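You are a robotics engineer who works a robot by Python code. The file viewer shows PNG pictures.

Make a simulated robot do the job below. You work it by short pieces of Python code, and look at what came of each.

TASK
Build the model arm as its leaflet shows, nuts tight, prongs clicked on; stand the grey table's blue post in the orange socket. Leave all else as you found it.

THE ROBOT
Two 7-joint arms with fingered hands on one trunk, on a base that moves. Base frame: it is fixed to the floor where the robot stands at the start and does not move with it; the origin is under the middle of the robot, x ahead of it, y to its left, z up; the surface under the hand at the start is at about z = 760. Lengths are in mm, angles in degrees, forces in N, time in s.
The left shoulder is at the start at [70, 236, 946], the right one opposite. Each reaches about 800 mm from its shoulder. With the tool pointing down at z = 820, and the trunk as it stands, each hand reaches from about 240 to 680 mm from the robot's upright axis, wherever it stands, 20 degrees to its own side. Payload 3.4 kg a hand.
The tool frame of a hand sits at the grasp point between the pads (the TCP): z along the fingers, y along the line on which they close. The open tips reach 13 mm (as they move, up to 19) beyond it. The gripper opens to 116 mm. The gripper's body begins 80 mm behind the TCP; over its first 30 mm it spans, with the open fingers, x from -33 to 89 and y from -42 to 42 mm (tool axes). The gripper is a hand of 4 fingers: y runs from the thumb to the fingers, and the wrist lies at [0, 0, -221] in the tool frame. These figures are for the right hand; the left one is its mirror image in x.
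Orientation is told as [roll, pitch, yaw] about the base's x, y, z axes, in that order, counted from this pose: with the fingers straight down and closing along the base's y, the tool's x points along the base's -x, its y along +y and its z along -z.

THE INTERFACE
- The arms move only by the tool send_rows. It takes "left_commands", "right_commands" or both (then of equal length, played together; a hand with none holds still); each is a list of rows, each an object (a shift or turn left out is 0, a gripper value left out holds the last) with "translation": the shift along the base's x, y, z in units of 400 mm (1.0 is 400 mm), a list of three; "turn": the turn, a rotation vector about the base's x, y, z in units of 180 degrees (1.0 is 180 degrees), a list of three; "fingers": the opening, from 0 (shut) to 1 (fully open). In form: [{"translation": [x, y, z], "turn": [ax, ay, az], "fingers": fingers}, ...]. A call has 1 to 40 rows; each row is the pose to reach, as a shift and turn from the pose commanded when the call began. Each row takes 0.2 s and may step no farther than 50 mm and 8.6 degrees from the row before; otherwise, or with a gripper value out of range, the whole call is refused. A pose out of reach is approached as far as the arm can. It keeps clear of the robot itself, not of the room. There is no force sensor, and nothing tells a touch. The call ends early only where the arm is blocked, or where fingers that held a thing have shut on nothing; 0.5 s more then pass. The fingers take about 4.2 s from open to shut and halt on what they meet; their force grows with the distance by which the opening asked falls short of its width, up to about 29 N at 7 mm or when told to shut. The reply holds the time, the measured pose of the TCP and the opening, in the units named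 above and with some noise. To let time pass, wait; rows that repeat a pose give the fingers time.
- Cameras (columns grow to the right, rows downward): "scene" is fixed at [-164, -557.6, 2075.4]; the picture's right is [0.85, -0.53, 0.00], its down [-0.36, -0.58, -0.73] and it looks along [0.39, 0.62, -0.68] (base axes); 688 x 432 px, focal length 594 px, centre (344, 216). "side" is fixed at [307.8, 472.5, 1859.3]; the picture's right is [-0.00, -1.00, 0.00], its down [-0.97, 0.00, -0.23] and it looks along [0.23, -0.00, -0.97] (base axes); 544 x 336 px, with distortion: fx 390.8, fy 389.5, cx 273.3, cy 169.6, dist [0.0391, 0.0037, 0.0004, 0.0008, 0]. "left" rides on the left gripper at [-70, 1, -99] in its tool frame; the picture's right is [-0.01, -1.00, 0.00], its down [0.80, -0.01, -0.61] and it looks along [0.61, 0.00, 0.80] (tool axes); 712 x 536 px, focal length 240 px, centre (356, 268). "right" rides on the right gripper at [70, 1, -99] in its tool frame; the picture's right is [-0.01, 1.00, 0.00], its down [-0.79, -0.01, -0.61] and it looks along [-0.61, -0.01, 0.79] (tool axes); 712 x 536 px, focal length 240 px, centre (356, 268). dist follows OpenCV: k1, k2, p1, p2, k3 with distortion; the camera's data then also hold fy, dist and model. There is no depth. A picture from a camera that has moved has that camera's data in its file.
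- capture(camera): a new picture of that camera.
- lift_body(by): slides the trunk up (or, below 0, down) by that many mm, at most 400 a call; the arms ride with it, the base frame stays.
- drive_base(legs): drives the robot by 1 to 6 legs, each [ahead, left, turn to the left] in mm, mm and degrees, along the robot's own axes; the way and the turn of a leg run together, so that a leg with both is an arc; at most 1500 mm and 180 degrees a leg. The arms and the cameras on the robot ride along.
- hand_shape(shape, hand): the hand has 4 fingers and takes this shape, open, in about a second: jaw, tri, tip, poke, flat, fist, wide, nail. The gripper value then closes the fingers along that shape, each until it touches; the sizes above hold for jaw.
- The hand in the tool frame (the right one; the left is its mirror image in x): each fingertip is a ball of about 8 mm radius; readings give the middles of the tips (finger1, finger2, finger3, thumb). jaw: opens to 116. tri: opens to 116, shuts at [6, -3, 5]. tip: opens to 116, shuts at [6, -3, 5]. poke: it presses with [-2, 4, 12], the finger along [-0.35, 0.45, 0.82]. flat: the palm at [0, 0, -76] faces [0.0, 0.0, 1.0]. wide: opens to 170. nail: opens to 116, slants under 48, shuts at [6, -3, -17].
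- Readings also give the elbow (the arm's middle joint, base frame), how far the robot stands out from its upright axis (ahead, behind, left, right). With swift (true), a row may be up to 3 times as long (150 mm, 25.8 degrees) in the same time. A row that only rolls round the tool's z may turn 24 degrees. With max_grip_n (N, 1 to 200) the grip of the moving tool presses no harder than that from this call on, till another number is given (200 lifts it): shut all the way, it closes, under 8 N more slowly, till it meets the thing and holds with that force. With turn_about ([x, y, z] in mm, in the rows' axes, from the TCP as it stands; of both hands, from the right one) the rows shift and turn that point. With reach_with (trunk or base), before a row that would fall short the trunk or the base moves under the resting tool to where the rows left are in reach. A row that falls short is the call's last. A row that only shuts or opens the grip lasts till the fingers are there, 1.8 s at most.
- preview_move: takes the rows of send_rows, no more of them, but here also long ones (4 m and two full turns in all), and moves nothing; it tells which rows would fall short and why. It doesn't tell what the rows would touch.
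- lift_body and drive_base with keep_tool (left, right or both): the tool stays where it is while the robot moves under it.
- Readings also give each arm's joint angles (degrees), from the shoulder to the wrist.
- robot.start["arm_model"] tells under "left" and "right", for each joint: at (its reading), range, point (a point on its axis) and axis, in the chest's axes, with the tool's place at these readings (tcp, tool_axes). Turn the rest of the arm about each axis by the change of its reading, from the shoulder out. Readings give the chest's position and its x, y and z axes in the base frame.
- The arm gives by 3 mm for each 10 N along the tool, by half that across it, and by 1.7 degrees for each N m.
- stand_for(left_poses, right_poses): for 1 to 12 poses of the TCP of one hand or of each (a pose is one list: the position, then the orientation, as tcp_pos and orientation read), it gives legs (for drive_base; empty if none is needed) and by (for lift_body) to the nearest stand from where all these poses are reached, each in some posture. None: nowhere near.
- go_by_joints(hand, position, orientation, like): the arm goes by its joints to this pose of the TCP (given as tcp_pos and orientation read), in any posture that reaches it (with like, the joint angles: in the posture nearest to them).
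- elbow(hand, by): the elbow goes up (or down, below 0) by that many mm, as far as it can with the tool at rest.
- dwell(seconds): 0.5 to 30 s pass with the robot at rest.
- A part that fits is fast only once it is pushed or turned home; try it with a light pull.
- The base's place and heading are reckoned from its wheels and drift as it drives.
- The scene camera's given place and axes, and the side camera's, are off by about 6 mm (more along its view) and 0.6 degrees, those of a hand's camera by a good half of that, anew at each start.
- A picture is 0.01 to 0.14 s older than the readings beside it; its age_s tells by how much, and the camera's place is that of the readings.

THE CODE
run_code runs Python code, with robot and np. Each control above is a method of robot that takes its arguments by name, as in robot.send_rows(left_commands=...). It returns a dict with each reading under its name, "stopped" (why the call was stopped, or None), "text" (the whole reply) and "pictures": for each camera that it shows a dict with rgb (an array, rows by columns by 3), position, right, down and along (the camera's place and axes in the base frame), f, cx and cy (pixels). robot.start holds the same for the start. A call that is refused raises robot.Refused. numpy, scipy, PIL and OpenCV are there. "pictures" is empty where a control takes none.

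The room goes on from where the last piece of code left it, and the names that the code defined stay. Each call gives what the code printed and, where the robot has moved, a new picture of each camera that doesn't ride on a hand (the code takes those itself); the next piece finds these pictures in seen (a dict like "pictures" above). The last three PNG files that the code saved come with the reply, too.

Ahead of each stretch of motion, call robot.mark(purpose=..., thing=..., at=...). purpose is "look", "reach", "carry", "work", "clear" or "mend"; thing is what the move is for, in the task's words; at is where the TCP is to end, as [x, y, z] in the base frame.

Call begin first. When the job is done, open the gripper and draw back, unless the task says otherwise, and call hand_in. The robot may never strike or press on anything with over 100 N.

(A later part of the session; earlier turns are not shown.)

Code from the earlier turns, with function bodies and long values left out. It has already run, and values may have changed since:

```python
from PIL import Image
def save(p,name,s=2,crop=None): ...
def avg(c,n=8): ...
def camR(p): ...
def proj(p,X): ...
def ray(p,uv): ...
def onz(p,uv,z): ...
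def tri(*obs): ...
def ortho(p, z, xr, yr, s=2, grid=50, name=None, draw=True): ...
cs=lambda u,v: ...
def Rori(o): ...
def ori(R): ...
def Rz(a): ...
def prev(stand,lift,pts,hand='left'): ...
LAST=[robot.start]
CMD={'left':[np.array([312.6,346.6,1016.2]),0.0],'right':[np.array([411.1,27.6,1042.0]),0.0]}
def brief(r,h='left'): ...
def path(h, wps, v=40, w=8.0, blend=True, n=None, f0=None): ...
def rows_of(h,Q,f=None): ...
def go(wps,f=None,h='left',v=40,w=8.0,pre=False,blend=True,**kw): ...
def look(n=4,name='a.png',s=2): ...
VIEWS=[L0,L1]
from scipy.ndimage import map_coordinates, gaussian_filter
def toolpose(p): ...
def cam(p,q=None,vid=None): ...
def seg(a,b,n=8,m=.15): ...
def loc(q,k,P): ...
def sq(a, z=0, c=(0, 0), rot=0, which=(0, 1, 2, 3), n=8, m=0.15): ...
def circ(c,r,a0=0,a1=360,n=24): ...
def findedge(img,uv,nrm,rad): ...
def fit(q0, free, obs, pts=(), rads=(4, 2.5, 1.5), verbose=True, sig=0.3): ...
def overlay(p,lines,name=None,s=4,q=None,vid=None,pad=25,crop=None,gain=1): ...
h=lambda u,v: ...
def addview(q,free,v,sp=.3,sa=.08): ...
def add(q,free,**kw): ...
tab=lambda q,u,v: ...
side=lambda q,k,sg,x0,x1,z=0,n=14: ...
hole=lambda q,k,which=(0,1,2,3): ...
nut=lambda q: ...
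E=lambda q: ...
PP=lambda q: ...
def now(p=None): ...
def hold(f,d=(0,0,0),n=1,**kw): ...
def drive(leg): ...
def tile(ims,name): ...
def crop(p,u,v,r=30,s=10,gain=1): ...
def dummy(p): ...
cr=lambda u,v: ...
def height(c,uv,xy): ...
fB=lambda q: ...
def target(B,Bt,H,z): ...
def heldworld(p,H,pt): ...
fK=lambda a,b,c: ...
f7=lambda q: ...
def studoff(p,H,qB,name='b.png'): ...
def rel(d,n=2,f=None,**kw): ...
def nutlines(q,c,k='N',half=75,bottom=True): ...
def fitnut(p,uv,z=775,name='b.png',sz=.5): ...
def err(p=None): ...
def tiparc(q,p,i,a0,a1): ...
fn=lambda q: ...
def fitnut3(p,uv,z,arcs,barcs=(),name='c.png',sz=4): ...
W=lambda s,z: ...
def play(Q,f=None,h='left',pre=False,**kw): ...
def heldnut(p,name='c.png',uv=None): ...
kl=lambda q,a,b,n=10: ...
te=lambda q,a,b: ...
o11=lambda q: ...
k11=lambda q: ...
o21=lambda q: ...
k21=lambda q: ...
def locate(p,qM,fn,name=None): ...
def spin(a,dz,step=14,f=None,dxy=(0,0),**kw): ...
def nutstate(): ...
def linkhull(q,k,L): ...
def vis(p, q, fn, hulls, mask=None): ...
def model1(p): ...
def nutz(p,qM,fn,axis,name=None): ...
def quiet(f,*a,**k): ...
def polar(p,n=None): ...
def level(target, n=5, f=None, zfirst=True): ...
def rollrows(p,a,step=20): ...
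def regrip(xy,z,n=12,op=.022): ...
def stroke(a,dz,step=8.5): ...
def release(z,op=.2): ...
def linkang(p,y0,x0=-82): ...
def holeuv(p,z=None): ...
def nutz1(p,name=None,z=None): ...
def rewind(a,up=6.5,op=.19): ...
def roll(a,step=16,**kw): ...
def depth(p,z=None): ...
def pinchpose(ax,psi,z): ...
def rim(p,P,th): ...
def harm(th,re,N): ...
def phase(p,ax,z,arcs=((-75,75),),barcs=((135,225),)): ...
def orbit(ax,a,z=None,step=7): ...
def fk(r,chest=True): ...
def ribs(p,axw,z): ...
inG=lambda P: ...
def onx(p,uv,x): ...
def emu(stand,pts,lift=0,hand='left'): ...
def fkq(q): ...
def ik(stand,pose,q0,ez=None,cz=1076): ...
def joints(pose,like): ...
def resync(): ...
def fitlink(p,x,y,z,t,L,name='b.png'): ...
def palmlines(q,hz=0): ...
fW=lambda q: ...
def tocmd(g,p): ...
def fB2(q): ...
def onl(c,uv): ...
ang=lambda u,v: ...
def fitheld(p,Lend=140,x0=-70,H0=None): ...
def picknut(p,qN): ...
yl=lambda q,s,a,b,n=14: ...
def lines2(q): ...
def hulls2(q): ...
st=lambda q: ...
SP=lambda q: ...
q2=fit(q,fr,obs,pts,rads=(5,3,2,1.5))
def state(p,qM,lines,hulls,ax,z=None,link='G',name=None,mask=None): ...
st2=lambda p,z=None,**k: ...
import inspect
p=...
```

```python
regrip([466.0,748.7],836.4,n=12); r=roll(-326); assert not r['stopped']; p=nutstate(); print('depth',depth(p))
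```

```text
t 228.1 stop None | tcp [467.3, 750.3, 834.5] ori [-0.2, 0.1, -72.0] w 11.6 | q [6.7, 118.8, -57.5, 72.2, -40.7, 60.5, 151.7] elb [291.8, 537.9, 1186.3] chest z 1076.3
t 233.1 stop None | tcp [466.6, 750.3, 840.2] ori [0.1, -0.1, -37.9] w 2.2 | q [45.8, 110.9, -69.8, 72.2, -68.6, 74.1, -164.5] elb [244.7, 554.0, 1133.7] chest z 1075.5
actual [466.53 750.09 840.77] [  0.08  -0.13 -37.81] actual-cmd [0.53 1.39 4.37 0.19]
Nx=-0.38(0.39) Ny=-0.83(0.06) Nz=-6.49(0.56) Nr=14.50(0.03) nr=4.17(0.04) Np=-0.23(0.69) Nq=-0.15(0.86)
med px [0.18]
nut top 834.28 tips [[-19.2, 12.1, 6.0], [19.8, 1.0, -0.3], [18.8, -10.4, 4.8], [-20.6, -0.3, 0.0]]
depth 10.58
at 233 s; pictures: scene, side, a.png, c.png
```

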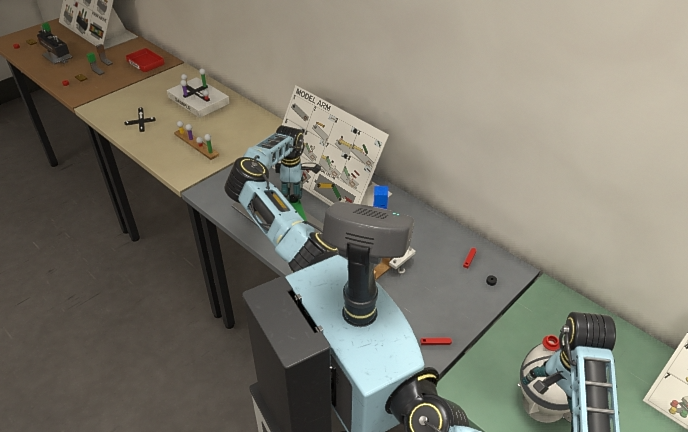

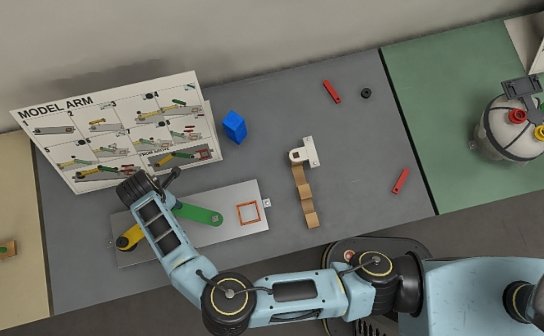

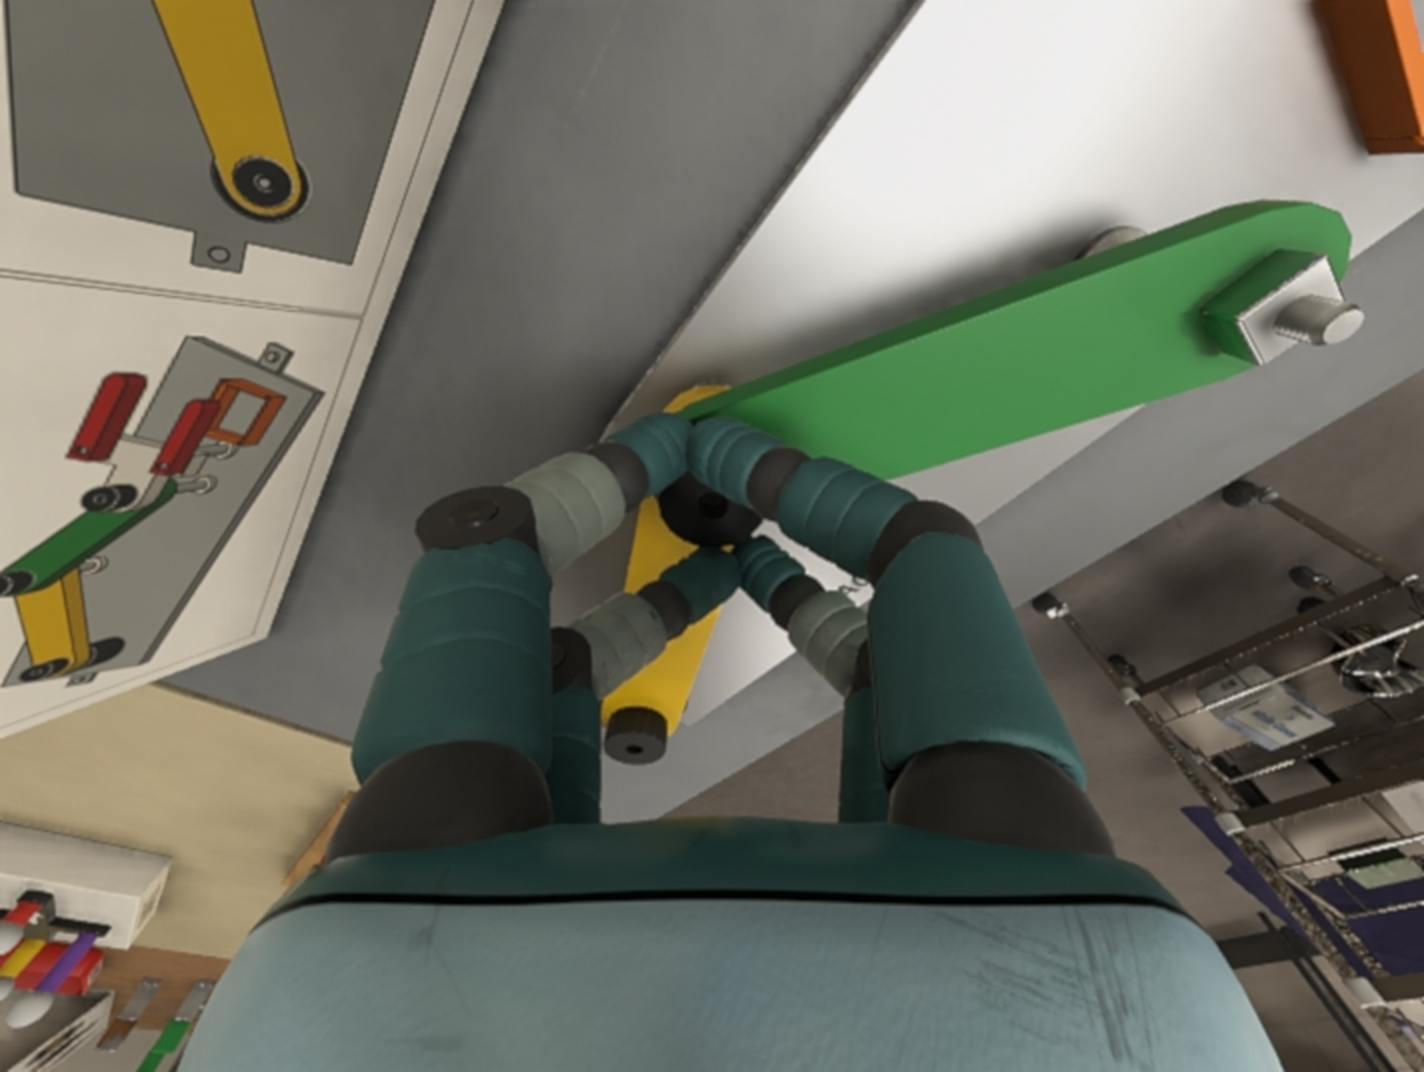

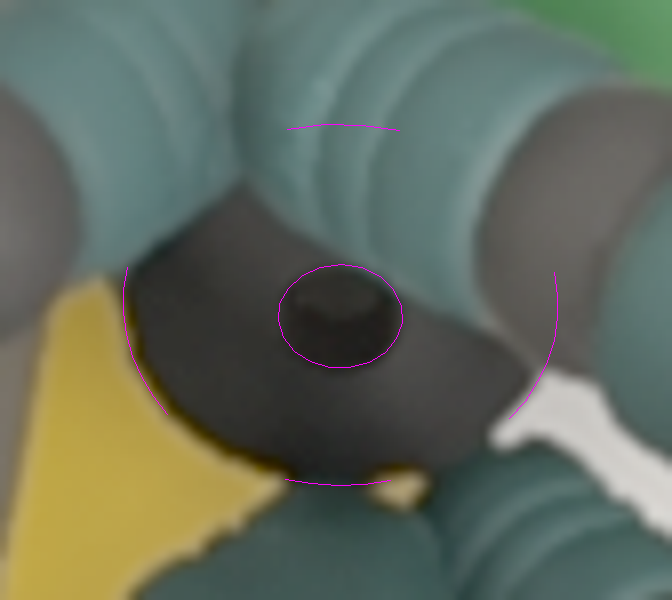

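```python
def topinch(axc,psi,z,op=.37):
    c=CMD['left']; p=np.r_[c[0],c[1]]; dz=z-p[2]
    Q=[p+[0,0,dz*k,0] for k in (.25,.5,.7,.85,1)]; a=psi-p[3]-20
    n=int(np.ceil(a/21))+1; w=np.ones(n); w[0]=.4; w[1]=.8; w[-1]=.7; u=np.cumsum(w)/w.sum()
    Q+= [Q[-1]+[0,0,0,a*k] for k in u]; p0=Q[-1]; p1=pinchpose(axc,psi,z)
    Q+= [np.r_[p0[:3]+(p1-p0)[:3]*k,p0[3]+20*m] for k,m in ((.25,.41),(.6,.75),(.88,.94),(1,1))]
    return play(Q,f=op,pre=True)
axc=np.array([466.0,748.9])
r=topinch(axc,225,844); e=err(); p=look(name='a.png')
n=fitnut(p,proj(cam(p),[466.8,750.2,834]),z=834,name='c.png',sz=.5)
ph=phase(p,[466.8,750.2],834,arcs=((-55,55),)); print(ribs(p,[466.8,750.2],834))
```

```text
t 238.0 stop None | tcp [480.3, 764.2, 843.2] ori [-0.2, -0.2, -135.0] w 43.1 | q [14.4, 112.1, -53.5, 64.8, -52.0, 68.7, 91.6] elb [281.2, 550.5, 1158.4] chest z 1076.0
actual [480.54 764.01 843.35] [ -0.13  -0.17 224.92] actual-cmd [ 1.11  1.67 -0.65 -0.08]
Nx=468.44(0.17) Ny=749.62(0.17) Nz=834.03(0.47) Nr=14.51(0.08) nr=4.29(0.05) nh=14.36(0.41)
med px [0.12]
nut [468.45 749.63 834.01] in tool [-18.7   1.4   9.5] phase, amp, rms [(18.9, 0.045, 0.075), (8.4, 0.18, 0.05)]
(17.3, 0.035, 0.05)
at 238 s; pictures: scene, side, a.png, c.png
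```

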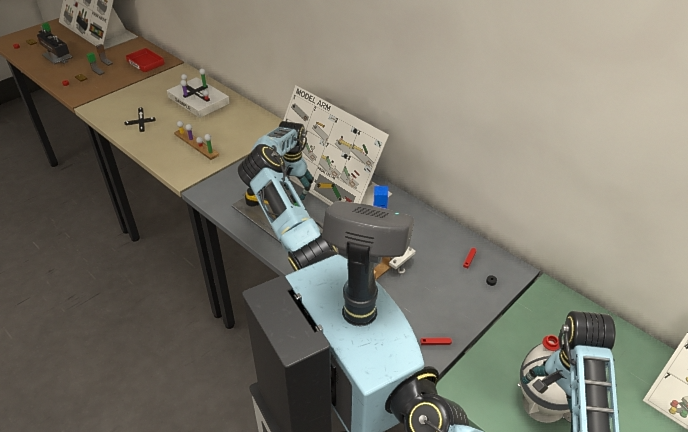

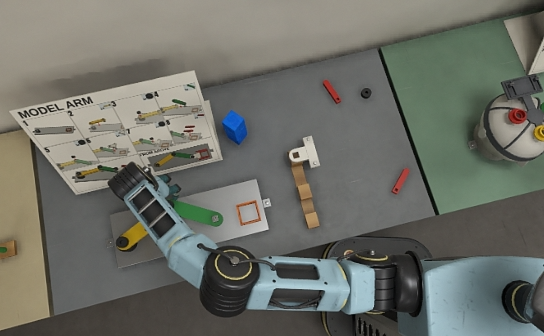

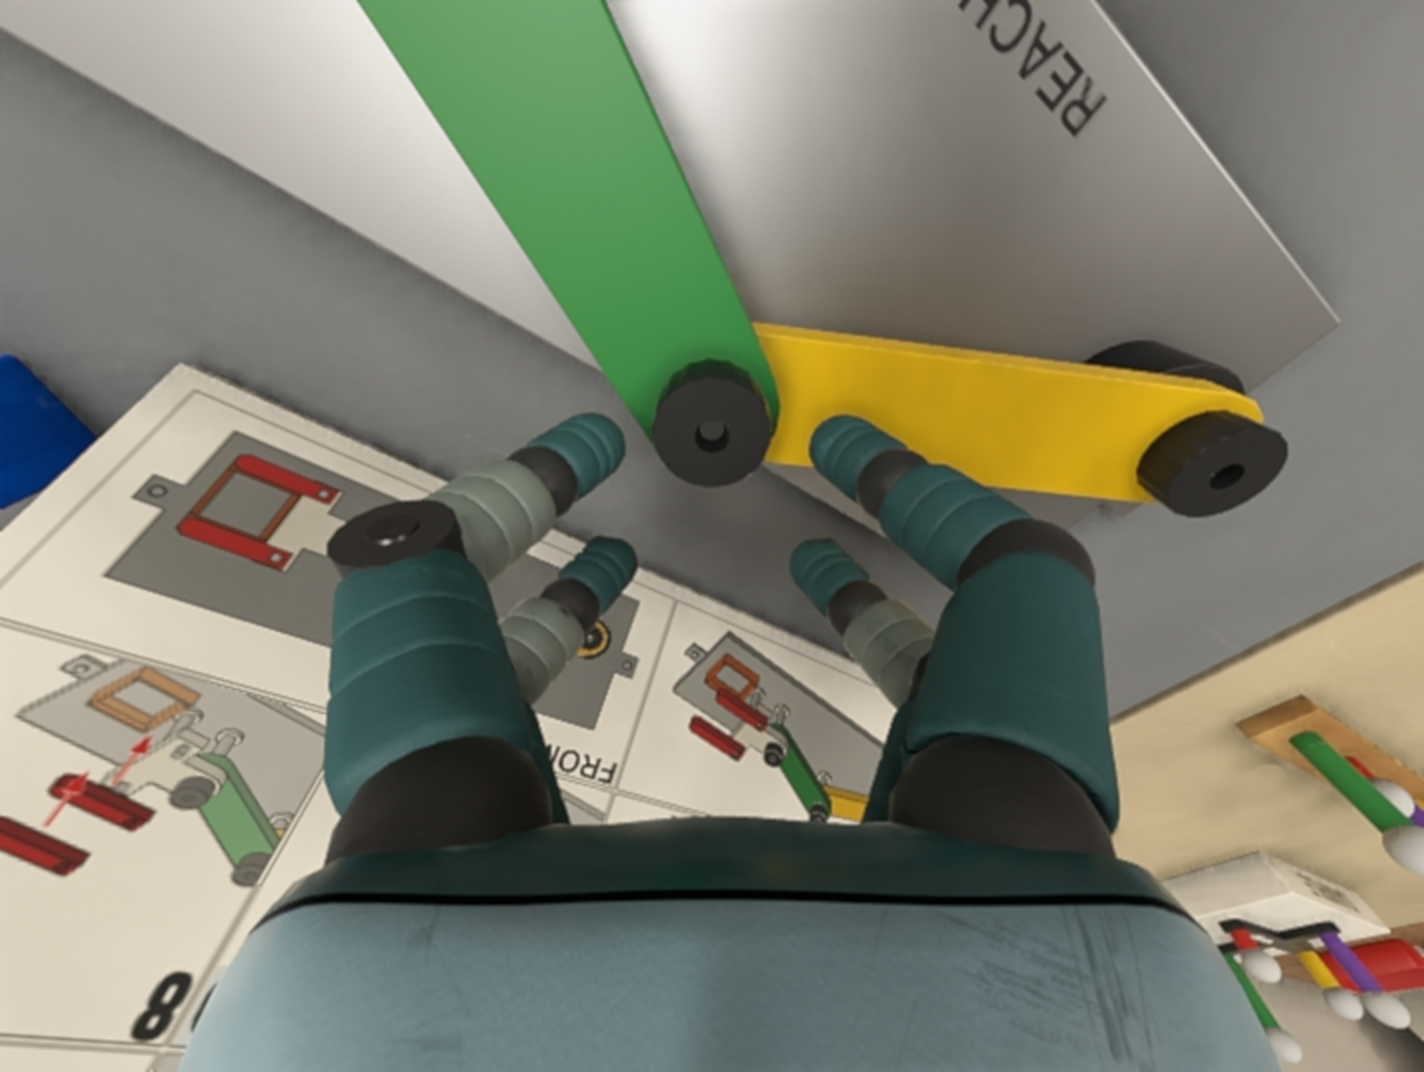

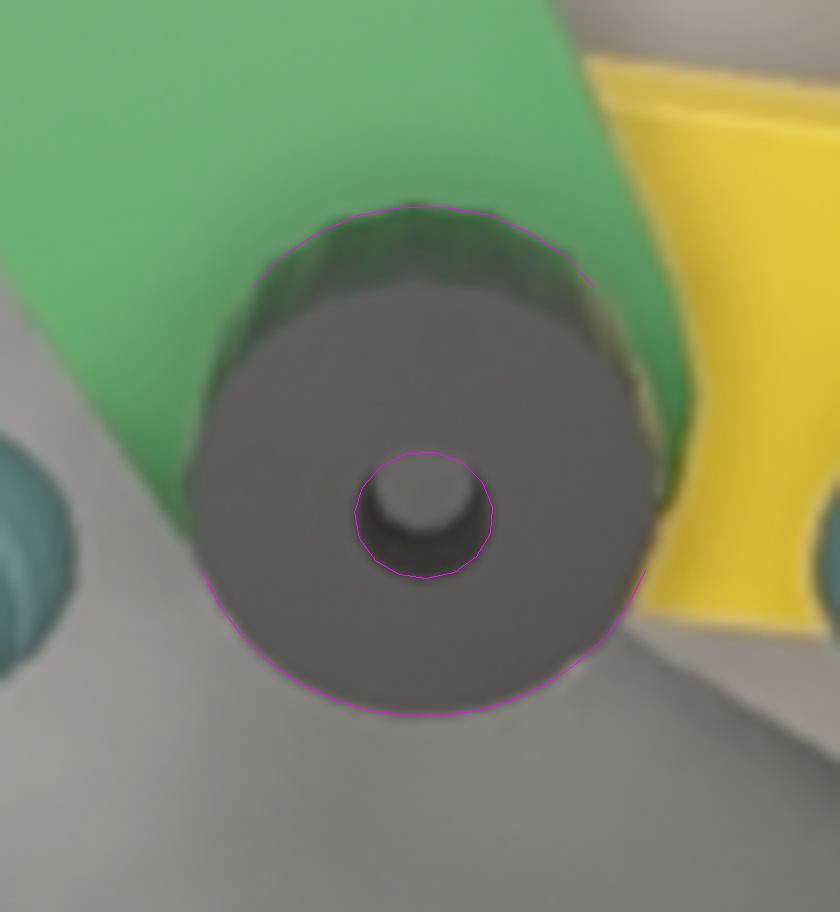

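```python
print('depth',depth(p,834))
axc=np.array([466.8,748.3]); g=pinchpose(axc,225,836.4); g0=np.r_[CMD['left'][0],225]
play([(g+g0)/2,g,g],f=[.37,.33,0],max_grip_n=200)
PP=[look(name=None)]
r=orbit(axc,-50); print(r['left_fingertips']); PP.append(look(name='a.png'))
for p in PP: phase(p,[467.5,750],834,arcs=((-55,55),)); print(ribs(p,[467.5,750],834))
tile([crop(p,356,225,45,7,1.6) for p in PP],'b.png')
```

```text
depth 1.29
t 241.0 stop None | tcp [481.8, 764.0, 834.9] ori [-0.2, -0.1, -134.9] w 18.7 | q [14.1, 111.4, -53.7, 65.0, -52.3, 67.6, 92.0] elb [285.6, 548.4, 1156.9] chest z 1076.0
t 243.2 stop None | tcp [490.8, 747.1, 834.2] ori [-0.1, 0.3, 175.1] w 16.7 | q [20.2, 111.9, -55.6, 70.2, -56.6, 67.7, 46.9] elb [278.0, 549.3, 1159.1] chest z 1075.1
[[-19.4, 17.9, 4.3], [19.3, 2.9, 1.8], [19.5, -7.3, 2.8], [-17.0, -14.6, 2.0]]
nut [467.5  749.88 834.04] in tool [-21.   -1.3   1.1] phase, amp, rms [(0.5, 0.009, 0.079), (5.7, 0.189, 0.256)]
(3.0, 0.029, 0.024)
nut [466.43 749.13 833.95] in tool [-26.5  -1.    2.3] phase, amp, rms [(19.2, 0.067, 0.267), (19.1, 0.304, 0.418)]
(2.6, 0.032, 0.073)
at 243 s; pictures: scene, side, a.png, b.png
```

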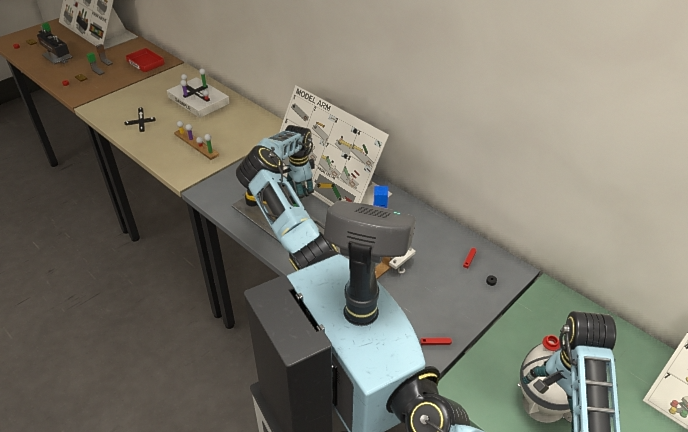

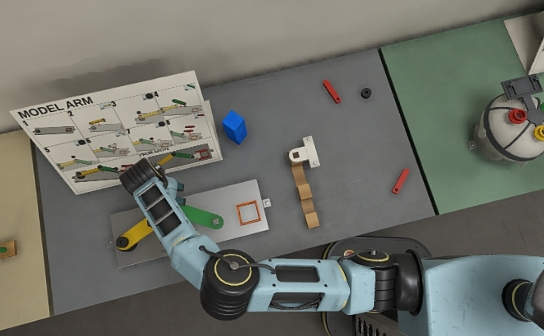

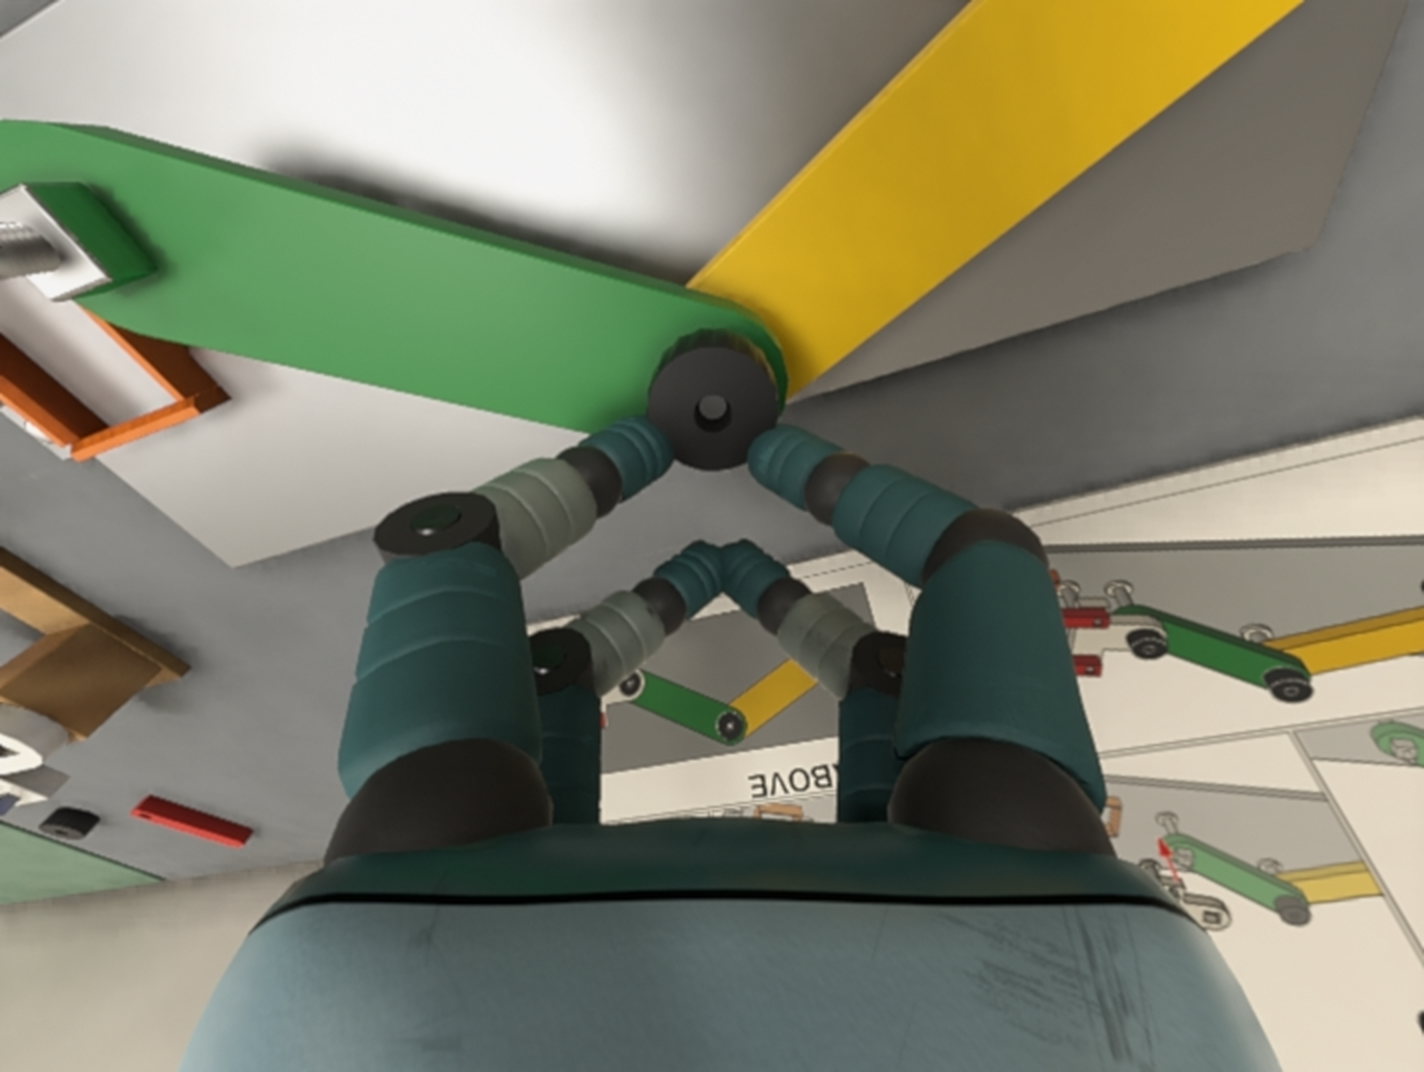

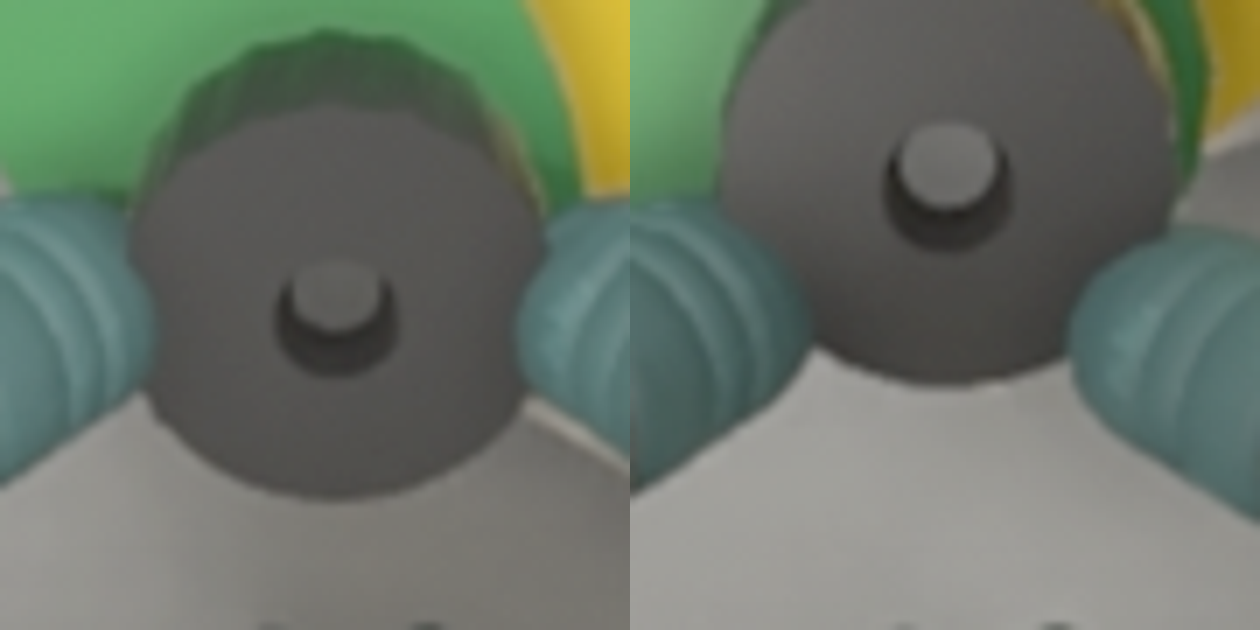

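```python
for r in LAST[-4:]: print({k:v for k,v in r.items() if 'base' in k or 'chest' in k})
PP=[VIEWS[-3]]+PP if len(PP)==2 else PP
ims=[]
for p in PP:
    u,v=proj(cam(p),[467.3,749.6,831]); ims.append(crop(p,u,v,42,6,2.2))
    for ba in ((135,225),(150,210),(160,230)):
        phase(p,[467.5,750],834,arcs=((-35,35),(140,220)),barcs=(ba,))
tile(ims,'b.png')
```

```text
{'chest position': [198.7, 54.9, 1075.5], 'chest axes': [[0.9991, -0.0417, -0.0008], [0.0417, 0.9991, 0.0003], [0.0007, -0.0003, 1.0]]}
{'chest position': [199.8, 54.8, 1076.0], 'chest axes': [[0.9991, -0.0417, -0.0013], [0.0417, 0.9991, -0.001], [0.0013, 0.0009, 1.0]]}
{'chest position': [199.5, 55.2, 1076.0], 'chest axes': [[0.9991, -0.0415, -0.0011], [0.0415, 0.9991, -0.0014], [0.0011, 0.0013, 1.0]]}
{'chest position': [202.1, 53.1, 1075.1], 'chest axes': [[0.9991, -0.0423, -0.0035], [0.0423, 0.9991, -0.0005], [0.0035, 0.0003, 1.0]]}
nut [468.45 749.63 834.01] in tool [-18.7   1.4   9.5] phase, amp, rms [(2.4, 0.033, 0.041), (8.0, 0.177, 0.102), (8.4, 0.18, 0.05)]
nut [468.45 749.63 834.01] in tool [-18.7   1.4   9.5] phase, amp, rms [(2.4, 0.033, 0.041), (8.0, 0.177, 0.102), (8.8, 0.176, 0.024)]
nut [468.45 749.63 834.01] in tool [-18.7   1.4   9.5] phase, amp, rms [(2.4, 0.033, 0.041), (8.0, 0.177, 0.102), (8.3, 0.166, 0.029)]
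nut [467.5  749.88 834.04] in tool [-21.   -1.3   1.1] phase, amp, rms [(3.9, 0.004, 0.024), (2.6, 0.213, 0.419), (5.7, 0.189, 0.256)]
nut [467.5  749.88 834.04] in tool [-21.   -1.3   1.1] phase, amp, rms [(3.9, 0.004, 0.024), (2.6, 0.213, 0.419), (4.9, 0.22, 0.248)]
nut [467.5  749.88 834.04] in tool [-21.   -1.3   1.1] phase, amp, rms [(3.9, 0.004, 0.024), (2.6, 0.213, 0.419), (4.2, 0.209, 0.279)]
nut [466.43 749.13 833.95] in tool [-26.5  -1.    2.3] phase, amp, rms [(11.4, 0.075, 0.143), (2.0, 0.113, 0.295), (19.1, 0.304, 0.418)]
nut [466.43 749.13 833.95] in tool [-26.5  -1.    2.3] phase, amp, rms [(11.4, 0.075, 0.143), (2.0, 0.113, 0.295), (16.5, 0.138, 0.244)]
nut [466.43 749.13 833.95] in tool [-26.5  -1.    2.3] phase, amp, rms [(11.4, 0.075, 0.143), (2.0, 0.113, 0.295), (0.8, 0.213, 0.514)]
at 243 s; pictures: b.png
```

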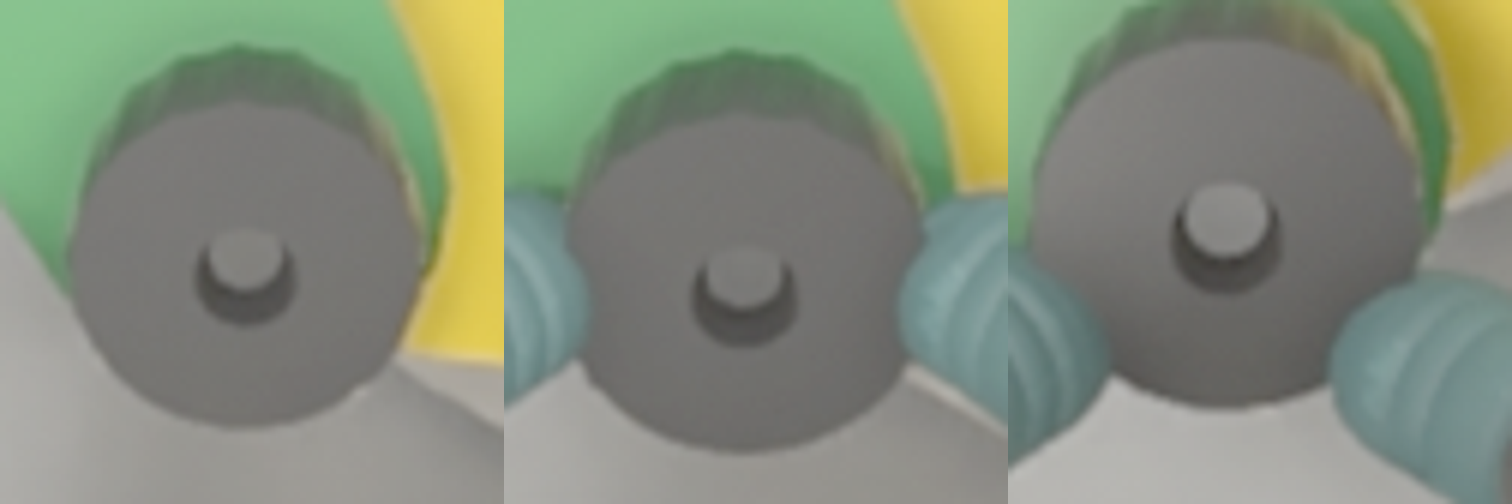

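```python
def unwrap(p,ax,z,a0=120,a1=280):
    c=cam(p); n=quiet(fitnut,p,proj(c,[ax[0],ax[1],z]),z=z,name=None,sz=.3); P=np.array([n['Nx'],n['Ny'],n['Nz']])
    th=np.arange(a0,a1,.125); t=np.radians(th); zz=np.arange(5,-20,-.125)
    X=np.stack([P[0]+14.5*np.cos(t)+0*zz[:,None],P[1]+14.5*np.sin(t)+0*zz[:,None],P[2]+zz[:,None]+0*t],-1); uv=proj(c,X)-.5
    im=np.stack([map_coordinates(p['rgb'][...,k].astype(float),[uv[...,1],uv[...,0]],order=3) for k in range(3)],-1)
    im=np.clip((im-10)*3.5,0,255).astype(np.uint8); im[:12,::160]=255; im[-12:,::160]=255; return im
Image.fromarray(np.concatenate([unwrap(p,[467.5,750],834) for p in PP])).save('b.png')
```

```text
at 243 s; pictures: b.png
```

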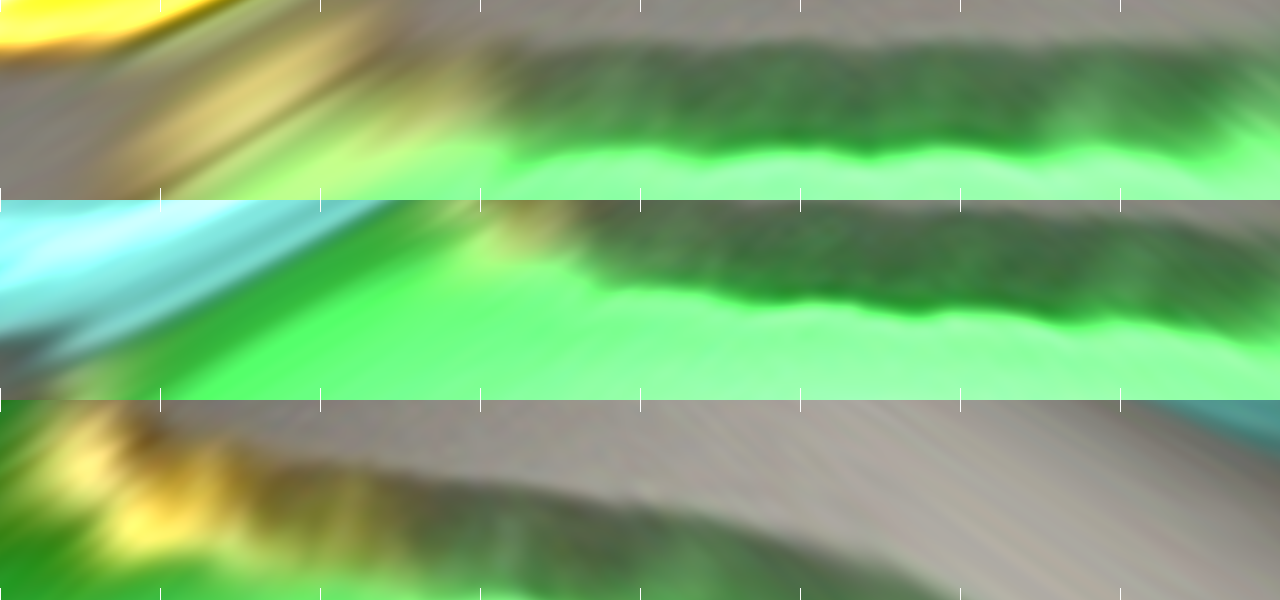

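```python
def findnut(p,ax,z,R=9):
    c=cam(p); g=np.log(p['rgb'].astype(float).mean(2)+3); t=np.radians(np.arange(0,360,12)); best=None
    D=np.arange(-R,R+.01,.3); X,Y=np.meshgrid(D+ax[0],D+ax[1]); m={}
    for r in (3.6,4.9,7,10):
        P=np.stack([X[...,None]+r*np.cos(t),Y[...,None]+r*np.sin(t),np.full(X.shape+(len(t),),z)],-1); uv=proj(c,P)-.5
        m[r]=map_coordinates(g,[uv[...,1],uv[...,0]],order=1)
    s=(m[4.9]-m[3.6]).mean(-1)-m[4.9].std(-1)-m[7].std(-1); i=np.unravel_index(s.argmax(),s.shape); return np.array([X[i],Y[i]])
ims=[]
for p in PP:
    a=findnut(p,[467.5,750],834); phase(p,a,834,arcs=((-35,35),(140,220)),barcs=((140,220),)); ims.append(unwrap(p,a,834))
Image.fromarray(np.concatenate(ims)).save('b.png')
print(LAST[-1]['text'])
```

```text
nut [468.45 749.63 834.01] in tool [-18.7   1.4   9.5] phase, amp, rms [(2.4, 0.033, 0.041), (8.0, 0.176, 0.101), (8.3, 0.167, 0.04)]
nut [469.68 750.5  834.  ] in tool [-19.   -0.2   1.2] phase, amp, rms [(4.1, 0.031, 0.036), (8.6, 0.174, 0.096), (8.4, 0.158, 0.04)]
nut [464.89 746.98 834.02] in tool [-27.9   1.3   2.2] phase, amp, rms [(6.1, 0.014, 0.054), (3.5, 0.095, 0.11), (6.7, 0.144, 0.089)]
t: 243.2
left_tcp_pos: [490.8, 747.1, 834.2]
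left_orientation: [-0.1, 0.3, 175.1]
left_grip_width: 16.7
left_shape: tri
left_fingertips: [[-19.4, 17.9, 4.3], [19.3, 2.9, 1.8], [19.5, -7.3, 2.8], [-17.0, -14.6, 2.0]]
left_joint angles: [20.2, 111.9, -55.6, 70.2, -56.6, 67.7, 46.9]
left_elbow: [278.0, 549.3, 1159.1]
right_tcp_pos: [514.8, -252.7, 1020.2]
right_orientation: [0.0, 0.1, -2.5]
right_grip_width: 115.8
right_shape: jaw
right_fingertips: [[18.8, 65.6, 5.0], [-19.9, 66.1, 5.7], [-19.2, -66.4, 4.5], [19.1, -66.3, 4.8]]
right_joint angles: [126.3, 78.8, -93.6, 126.9, -64.0, 110.7, 142.7]
right_elbow: [314.0, -454.1, 1122.5]
left joints allow a turn about the tool's z of: [220.0, -170.0]
trunk travel left (down, up): [-583.0, 357.0]
robot x, y, heading: [200.6, 50.6, -2.4]
stands out: [380.0, 263.0, 762.0, 564.0]
chest position: [202.1, 53.1, 1075.1]
chest axes: [[0.9991, -0.0423, -0.0035], [0.0423, 0.9991, -0.0005], [0.0035, 0.0003, 1.0]]
at 243 s; pictures: b.png
```

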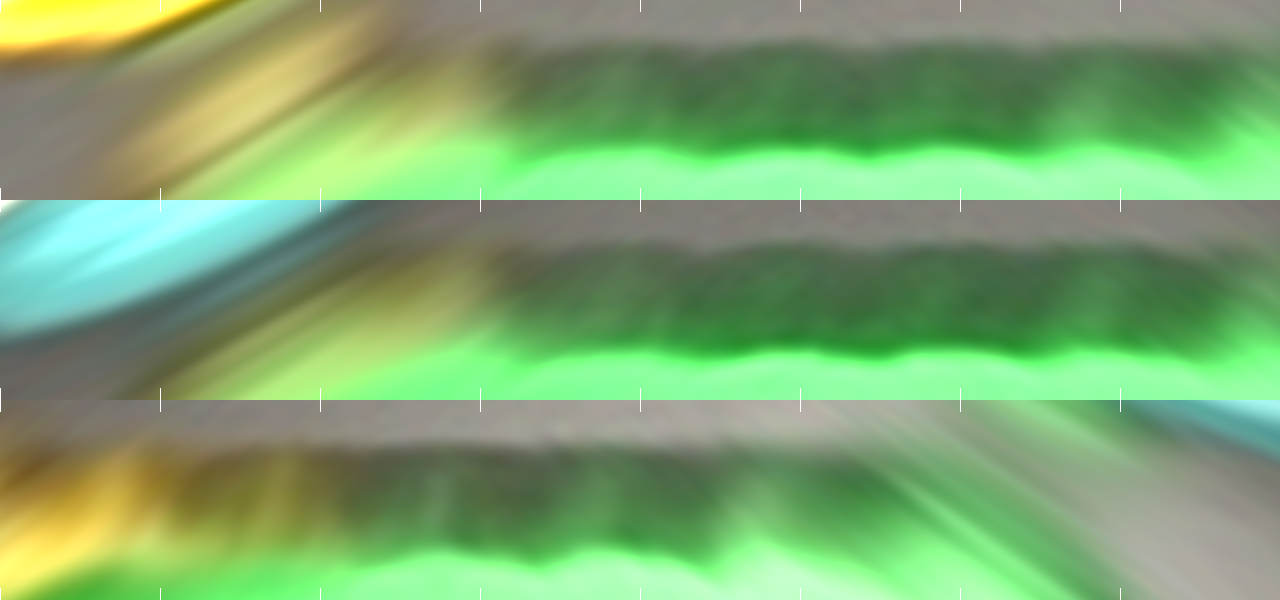

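```python
s_loaded=avg('side',6)
r=hold(.37); e=err(); p=look(name='a.png'); PP.append(p)
a=findnut(p,[467.5,750],834); phase(p,a,834,arcs=((140,220),),barcs=((140,220),))
s_free=avg('side',6)
tile([crop(s_loaded,215,215,45,7,1.),crop(s_free,215,215,45,7,1.)],'b.png')
print({k:round(float(v),2) for k,v in q2.items()})
```

```text
t 244.6 stop None | tcp [487.7, 747.7, 836.4] ori [0.0, 0.0, 175.1] w 43.1 | q [20.2, 112.0, -55.9, 70.1, -56.6, 67.9, 46.6] elb [273.5, 548.3, 1157.3] chest z 1077.1
actual [487.84 747.23 836.49] [ -0.03  -0.02 175.11] actual-cmd [2.11 0.59 0.09 0.11]
nut [464.38 745.3  834.04] in tool [-23.4   3.5   2.5] phase, amp, rms [(11.4, 0.014, 0.125), (7.1, 0.122, 0.089)]
{'hx': -1.85, 'hy': 1.08, 'hz': -1.31, 'ha': -0.1, 'hb': 0.3, 'hc': -0.13, 'a': 8.34, 'b': 19.07, 'th': 11.1, 'sr': 3.07, 'v58x': 0.3, 'v58y': 0.4, 'v58z': -0.57, 'v58a': -0.01, 'v58b': 0.15, 'v58c': 0.14, 'v59x': -0.75, 'v59y': -0.76, 'v59z': 0.66, 'v59a': -0.11, 'v59b': -0.11, 'v59c': -0.06, 'v62x': 0.47, 'v62y': 0.29, 'v62z': 0.19, 'v62a': -0.11, 'v62b': -0.06, 'v62c': -0.07, 'Bx': 466.78, 'By': 749.96, 'Sz': 830.01, 'Gx': 467.04, 'Gy': 749.34, 'Gz': 819.9, 'Gt': -105.97, 'Yt': -51.29, 'Yo': 0.03, 'Kx': 451.44, 'Ky': 929.68, 'Kz': 767.57, 'Kt': 13.55, 'Kw': 151.26}
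at 245 s; pictures: scene, side, a.png, b.png
```

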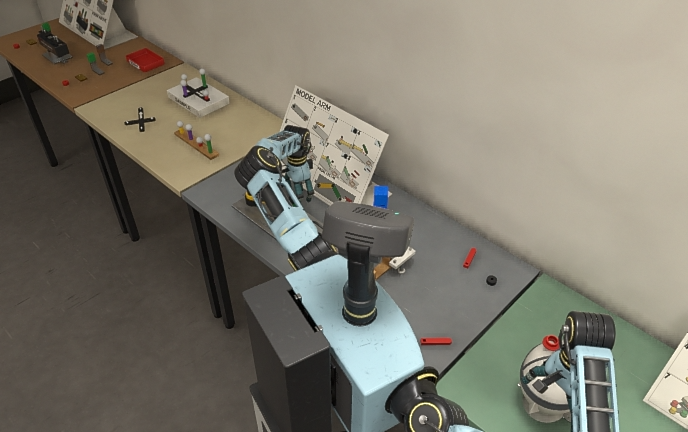

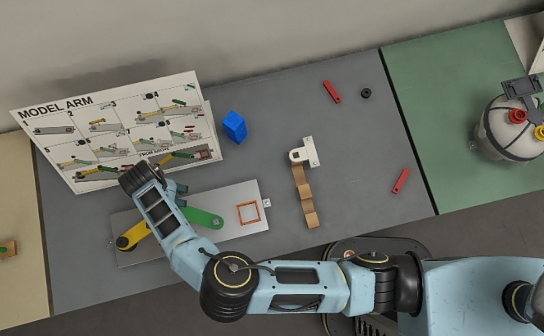

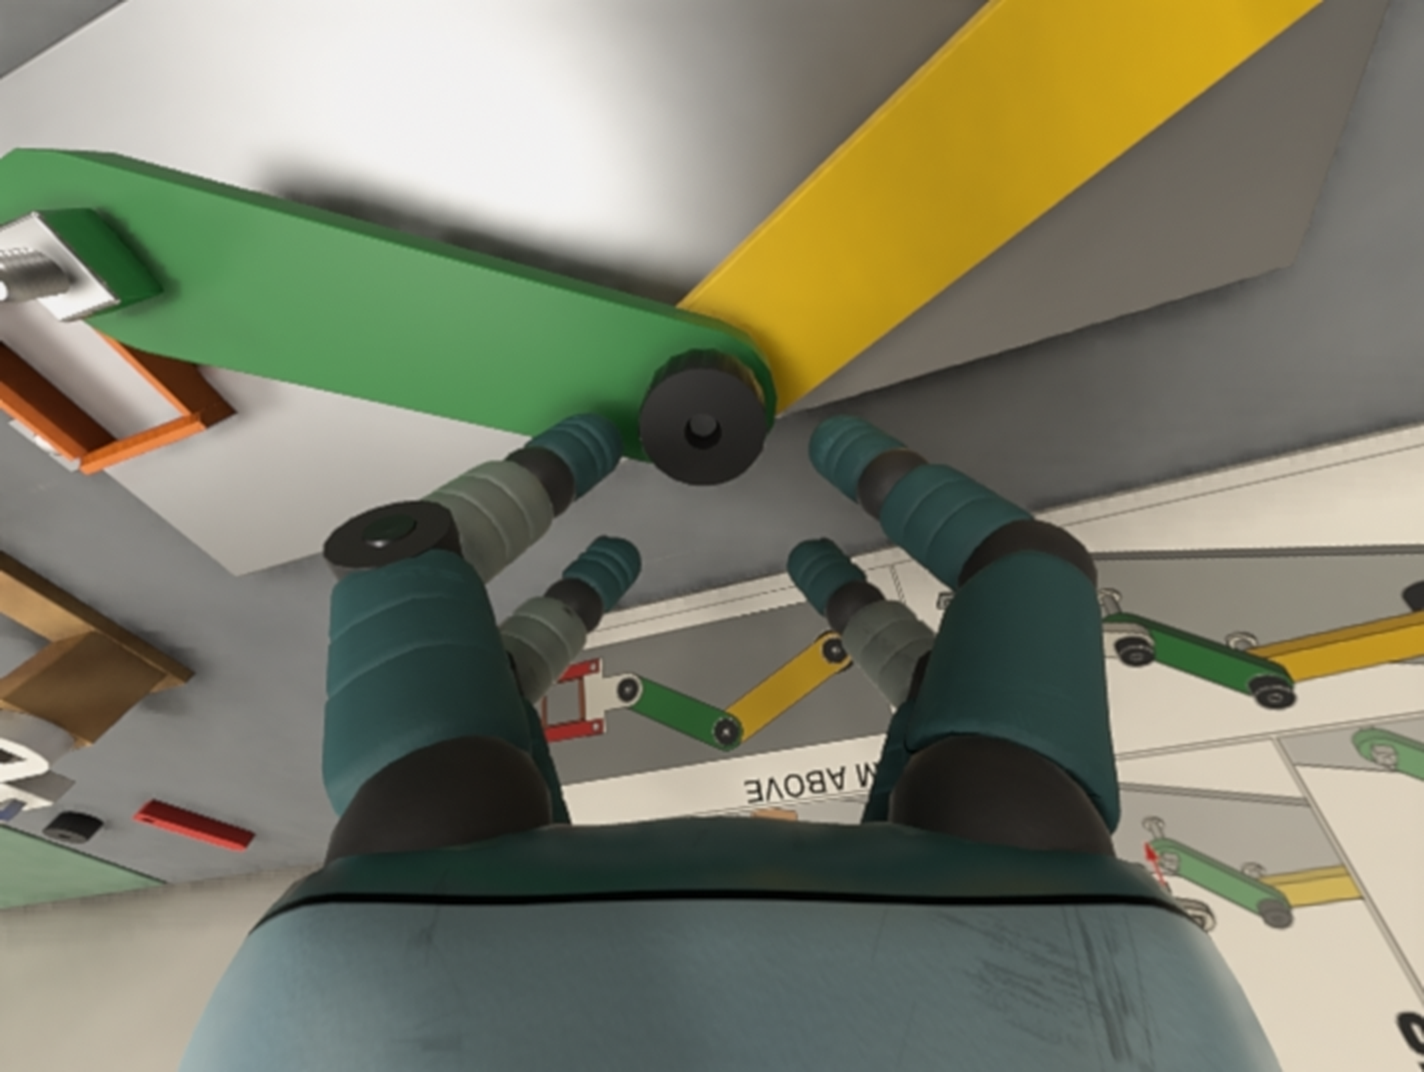

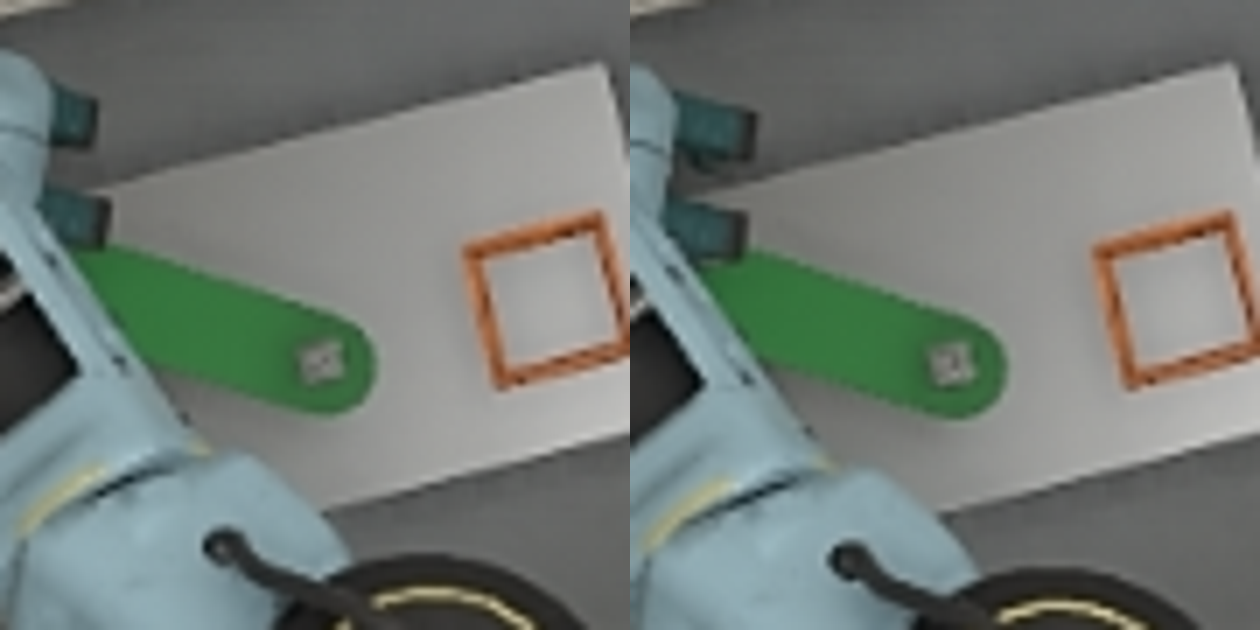

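```python
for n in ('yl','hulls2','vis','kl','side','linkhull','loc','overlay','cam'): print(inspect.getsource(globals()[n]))
p0=PP[0]; n1=fitnut(p0,h(1226,476),z=822,name='c.png',sz=.3); d=np.array([468.45-n1['Nx'],749.63-n1['Ny']]); print(np.linalg.norm(d),np.degrees(np.arctan2(d[1],d[0])))
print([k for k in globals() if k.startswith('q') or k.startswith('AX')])
```

```text
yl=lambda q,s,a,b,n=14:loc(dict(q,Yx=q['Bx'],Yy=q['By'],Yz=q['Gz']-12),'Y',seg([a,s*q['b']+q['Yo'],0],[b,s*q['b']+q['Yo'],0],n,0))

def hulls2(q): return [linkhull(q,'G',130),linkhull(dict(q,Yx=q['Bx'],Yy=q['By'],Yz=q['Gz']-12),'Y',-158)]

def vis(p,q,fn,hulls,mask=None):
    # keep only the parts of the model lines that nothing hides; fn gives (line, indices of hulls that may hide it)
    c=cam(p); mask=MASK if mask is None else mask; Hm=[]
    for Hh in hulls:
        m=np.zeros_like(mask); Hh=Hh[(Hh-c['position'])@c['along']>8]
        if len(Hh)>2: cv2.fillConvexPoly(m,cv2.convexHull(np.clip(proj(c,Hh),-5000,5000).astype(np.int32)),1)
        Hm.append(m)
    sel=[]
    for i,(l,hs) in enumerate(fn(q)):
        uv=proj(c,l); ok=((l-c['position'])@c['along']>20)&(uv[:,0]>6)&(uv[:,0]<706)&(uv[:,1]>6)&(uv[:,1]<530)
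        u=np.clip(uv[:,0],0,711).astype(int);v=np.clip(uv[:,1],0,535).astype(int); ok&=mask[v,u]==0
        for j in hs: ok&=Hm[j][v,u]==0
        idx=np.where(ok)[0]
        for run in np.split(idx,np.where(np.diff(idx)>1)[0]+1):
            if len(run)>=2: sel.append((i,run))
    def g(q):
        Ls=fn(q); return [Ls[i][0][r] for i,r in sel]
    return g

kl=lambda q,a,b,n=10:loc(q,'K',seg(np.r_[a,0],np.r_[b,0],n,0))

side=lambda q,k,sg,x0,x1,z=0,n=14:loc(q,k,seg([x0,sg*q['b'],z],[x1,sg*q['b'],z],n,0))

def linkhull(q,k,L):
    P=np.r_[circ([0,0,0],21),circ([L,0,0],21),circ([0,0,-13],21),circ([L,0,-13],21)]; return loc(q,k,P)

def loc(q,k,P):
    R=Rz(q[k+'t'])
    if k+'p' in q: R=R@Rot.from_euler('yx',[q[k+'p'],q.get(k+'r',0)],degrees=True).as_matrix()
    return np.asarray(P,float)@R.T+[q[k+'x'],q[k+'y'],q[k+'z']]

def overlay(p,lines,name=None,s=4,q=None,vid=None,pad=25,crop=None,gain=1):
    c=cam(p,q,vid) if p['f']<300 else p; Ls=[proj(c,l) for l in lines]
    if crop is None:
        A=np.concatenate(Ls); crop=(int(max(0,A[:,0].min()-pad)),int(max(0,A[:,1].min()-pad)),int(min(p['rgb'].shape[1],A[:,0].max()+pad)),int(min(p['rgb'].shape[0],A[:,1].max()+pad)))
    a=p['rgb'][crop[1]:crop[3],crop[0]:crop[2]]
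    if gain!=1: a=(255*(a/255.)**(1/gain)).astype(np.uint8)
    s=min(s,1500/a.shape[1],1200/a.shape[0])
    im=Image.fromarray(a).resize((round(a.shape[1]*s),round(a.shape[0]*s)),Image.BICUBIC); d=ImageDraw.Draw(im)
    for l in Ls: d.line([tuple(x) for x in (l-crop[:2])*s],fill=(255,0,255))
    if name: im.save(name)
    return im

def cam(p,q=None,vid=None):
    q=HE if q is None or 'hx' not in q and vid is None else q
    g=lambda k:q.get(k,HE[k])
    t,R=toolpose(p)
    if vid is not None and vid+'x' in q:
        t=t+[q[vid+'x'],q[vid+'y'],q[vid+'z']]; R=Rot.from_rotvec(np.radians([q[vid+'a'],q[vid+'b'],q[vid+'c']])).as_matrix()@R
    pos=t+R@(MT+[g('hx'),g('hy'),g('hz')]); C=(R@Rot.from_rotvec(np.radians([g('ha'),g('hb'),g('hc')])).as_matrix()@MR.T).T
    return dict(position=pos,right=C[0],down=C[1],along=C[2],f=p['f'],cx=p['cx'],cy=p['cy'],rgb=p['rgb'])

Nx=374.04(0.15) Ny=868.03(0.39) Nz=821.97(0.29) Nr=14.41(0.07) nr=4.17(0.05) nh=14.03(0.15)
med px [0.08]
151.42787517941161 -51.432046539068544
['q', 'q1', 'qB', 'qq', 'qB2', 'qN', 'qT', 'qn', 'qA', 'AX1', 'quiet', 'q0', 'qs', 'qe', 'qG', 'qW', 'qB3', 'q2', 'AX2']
at 245 s; pictures: c.png
```

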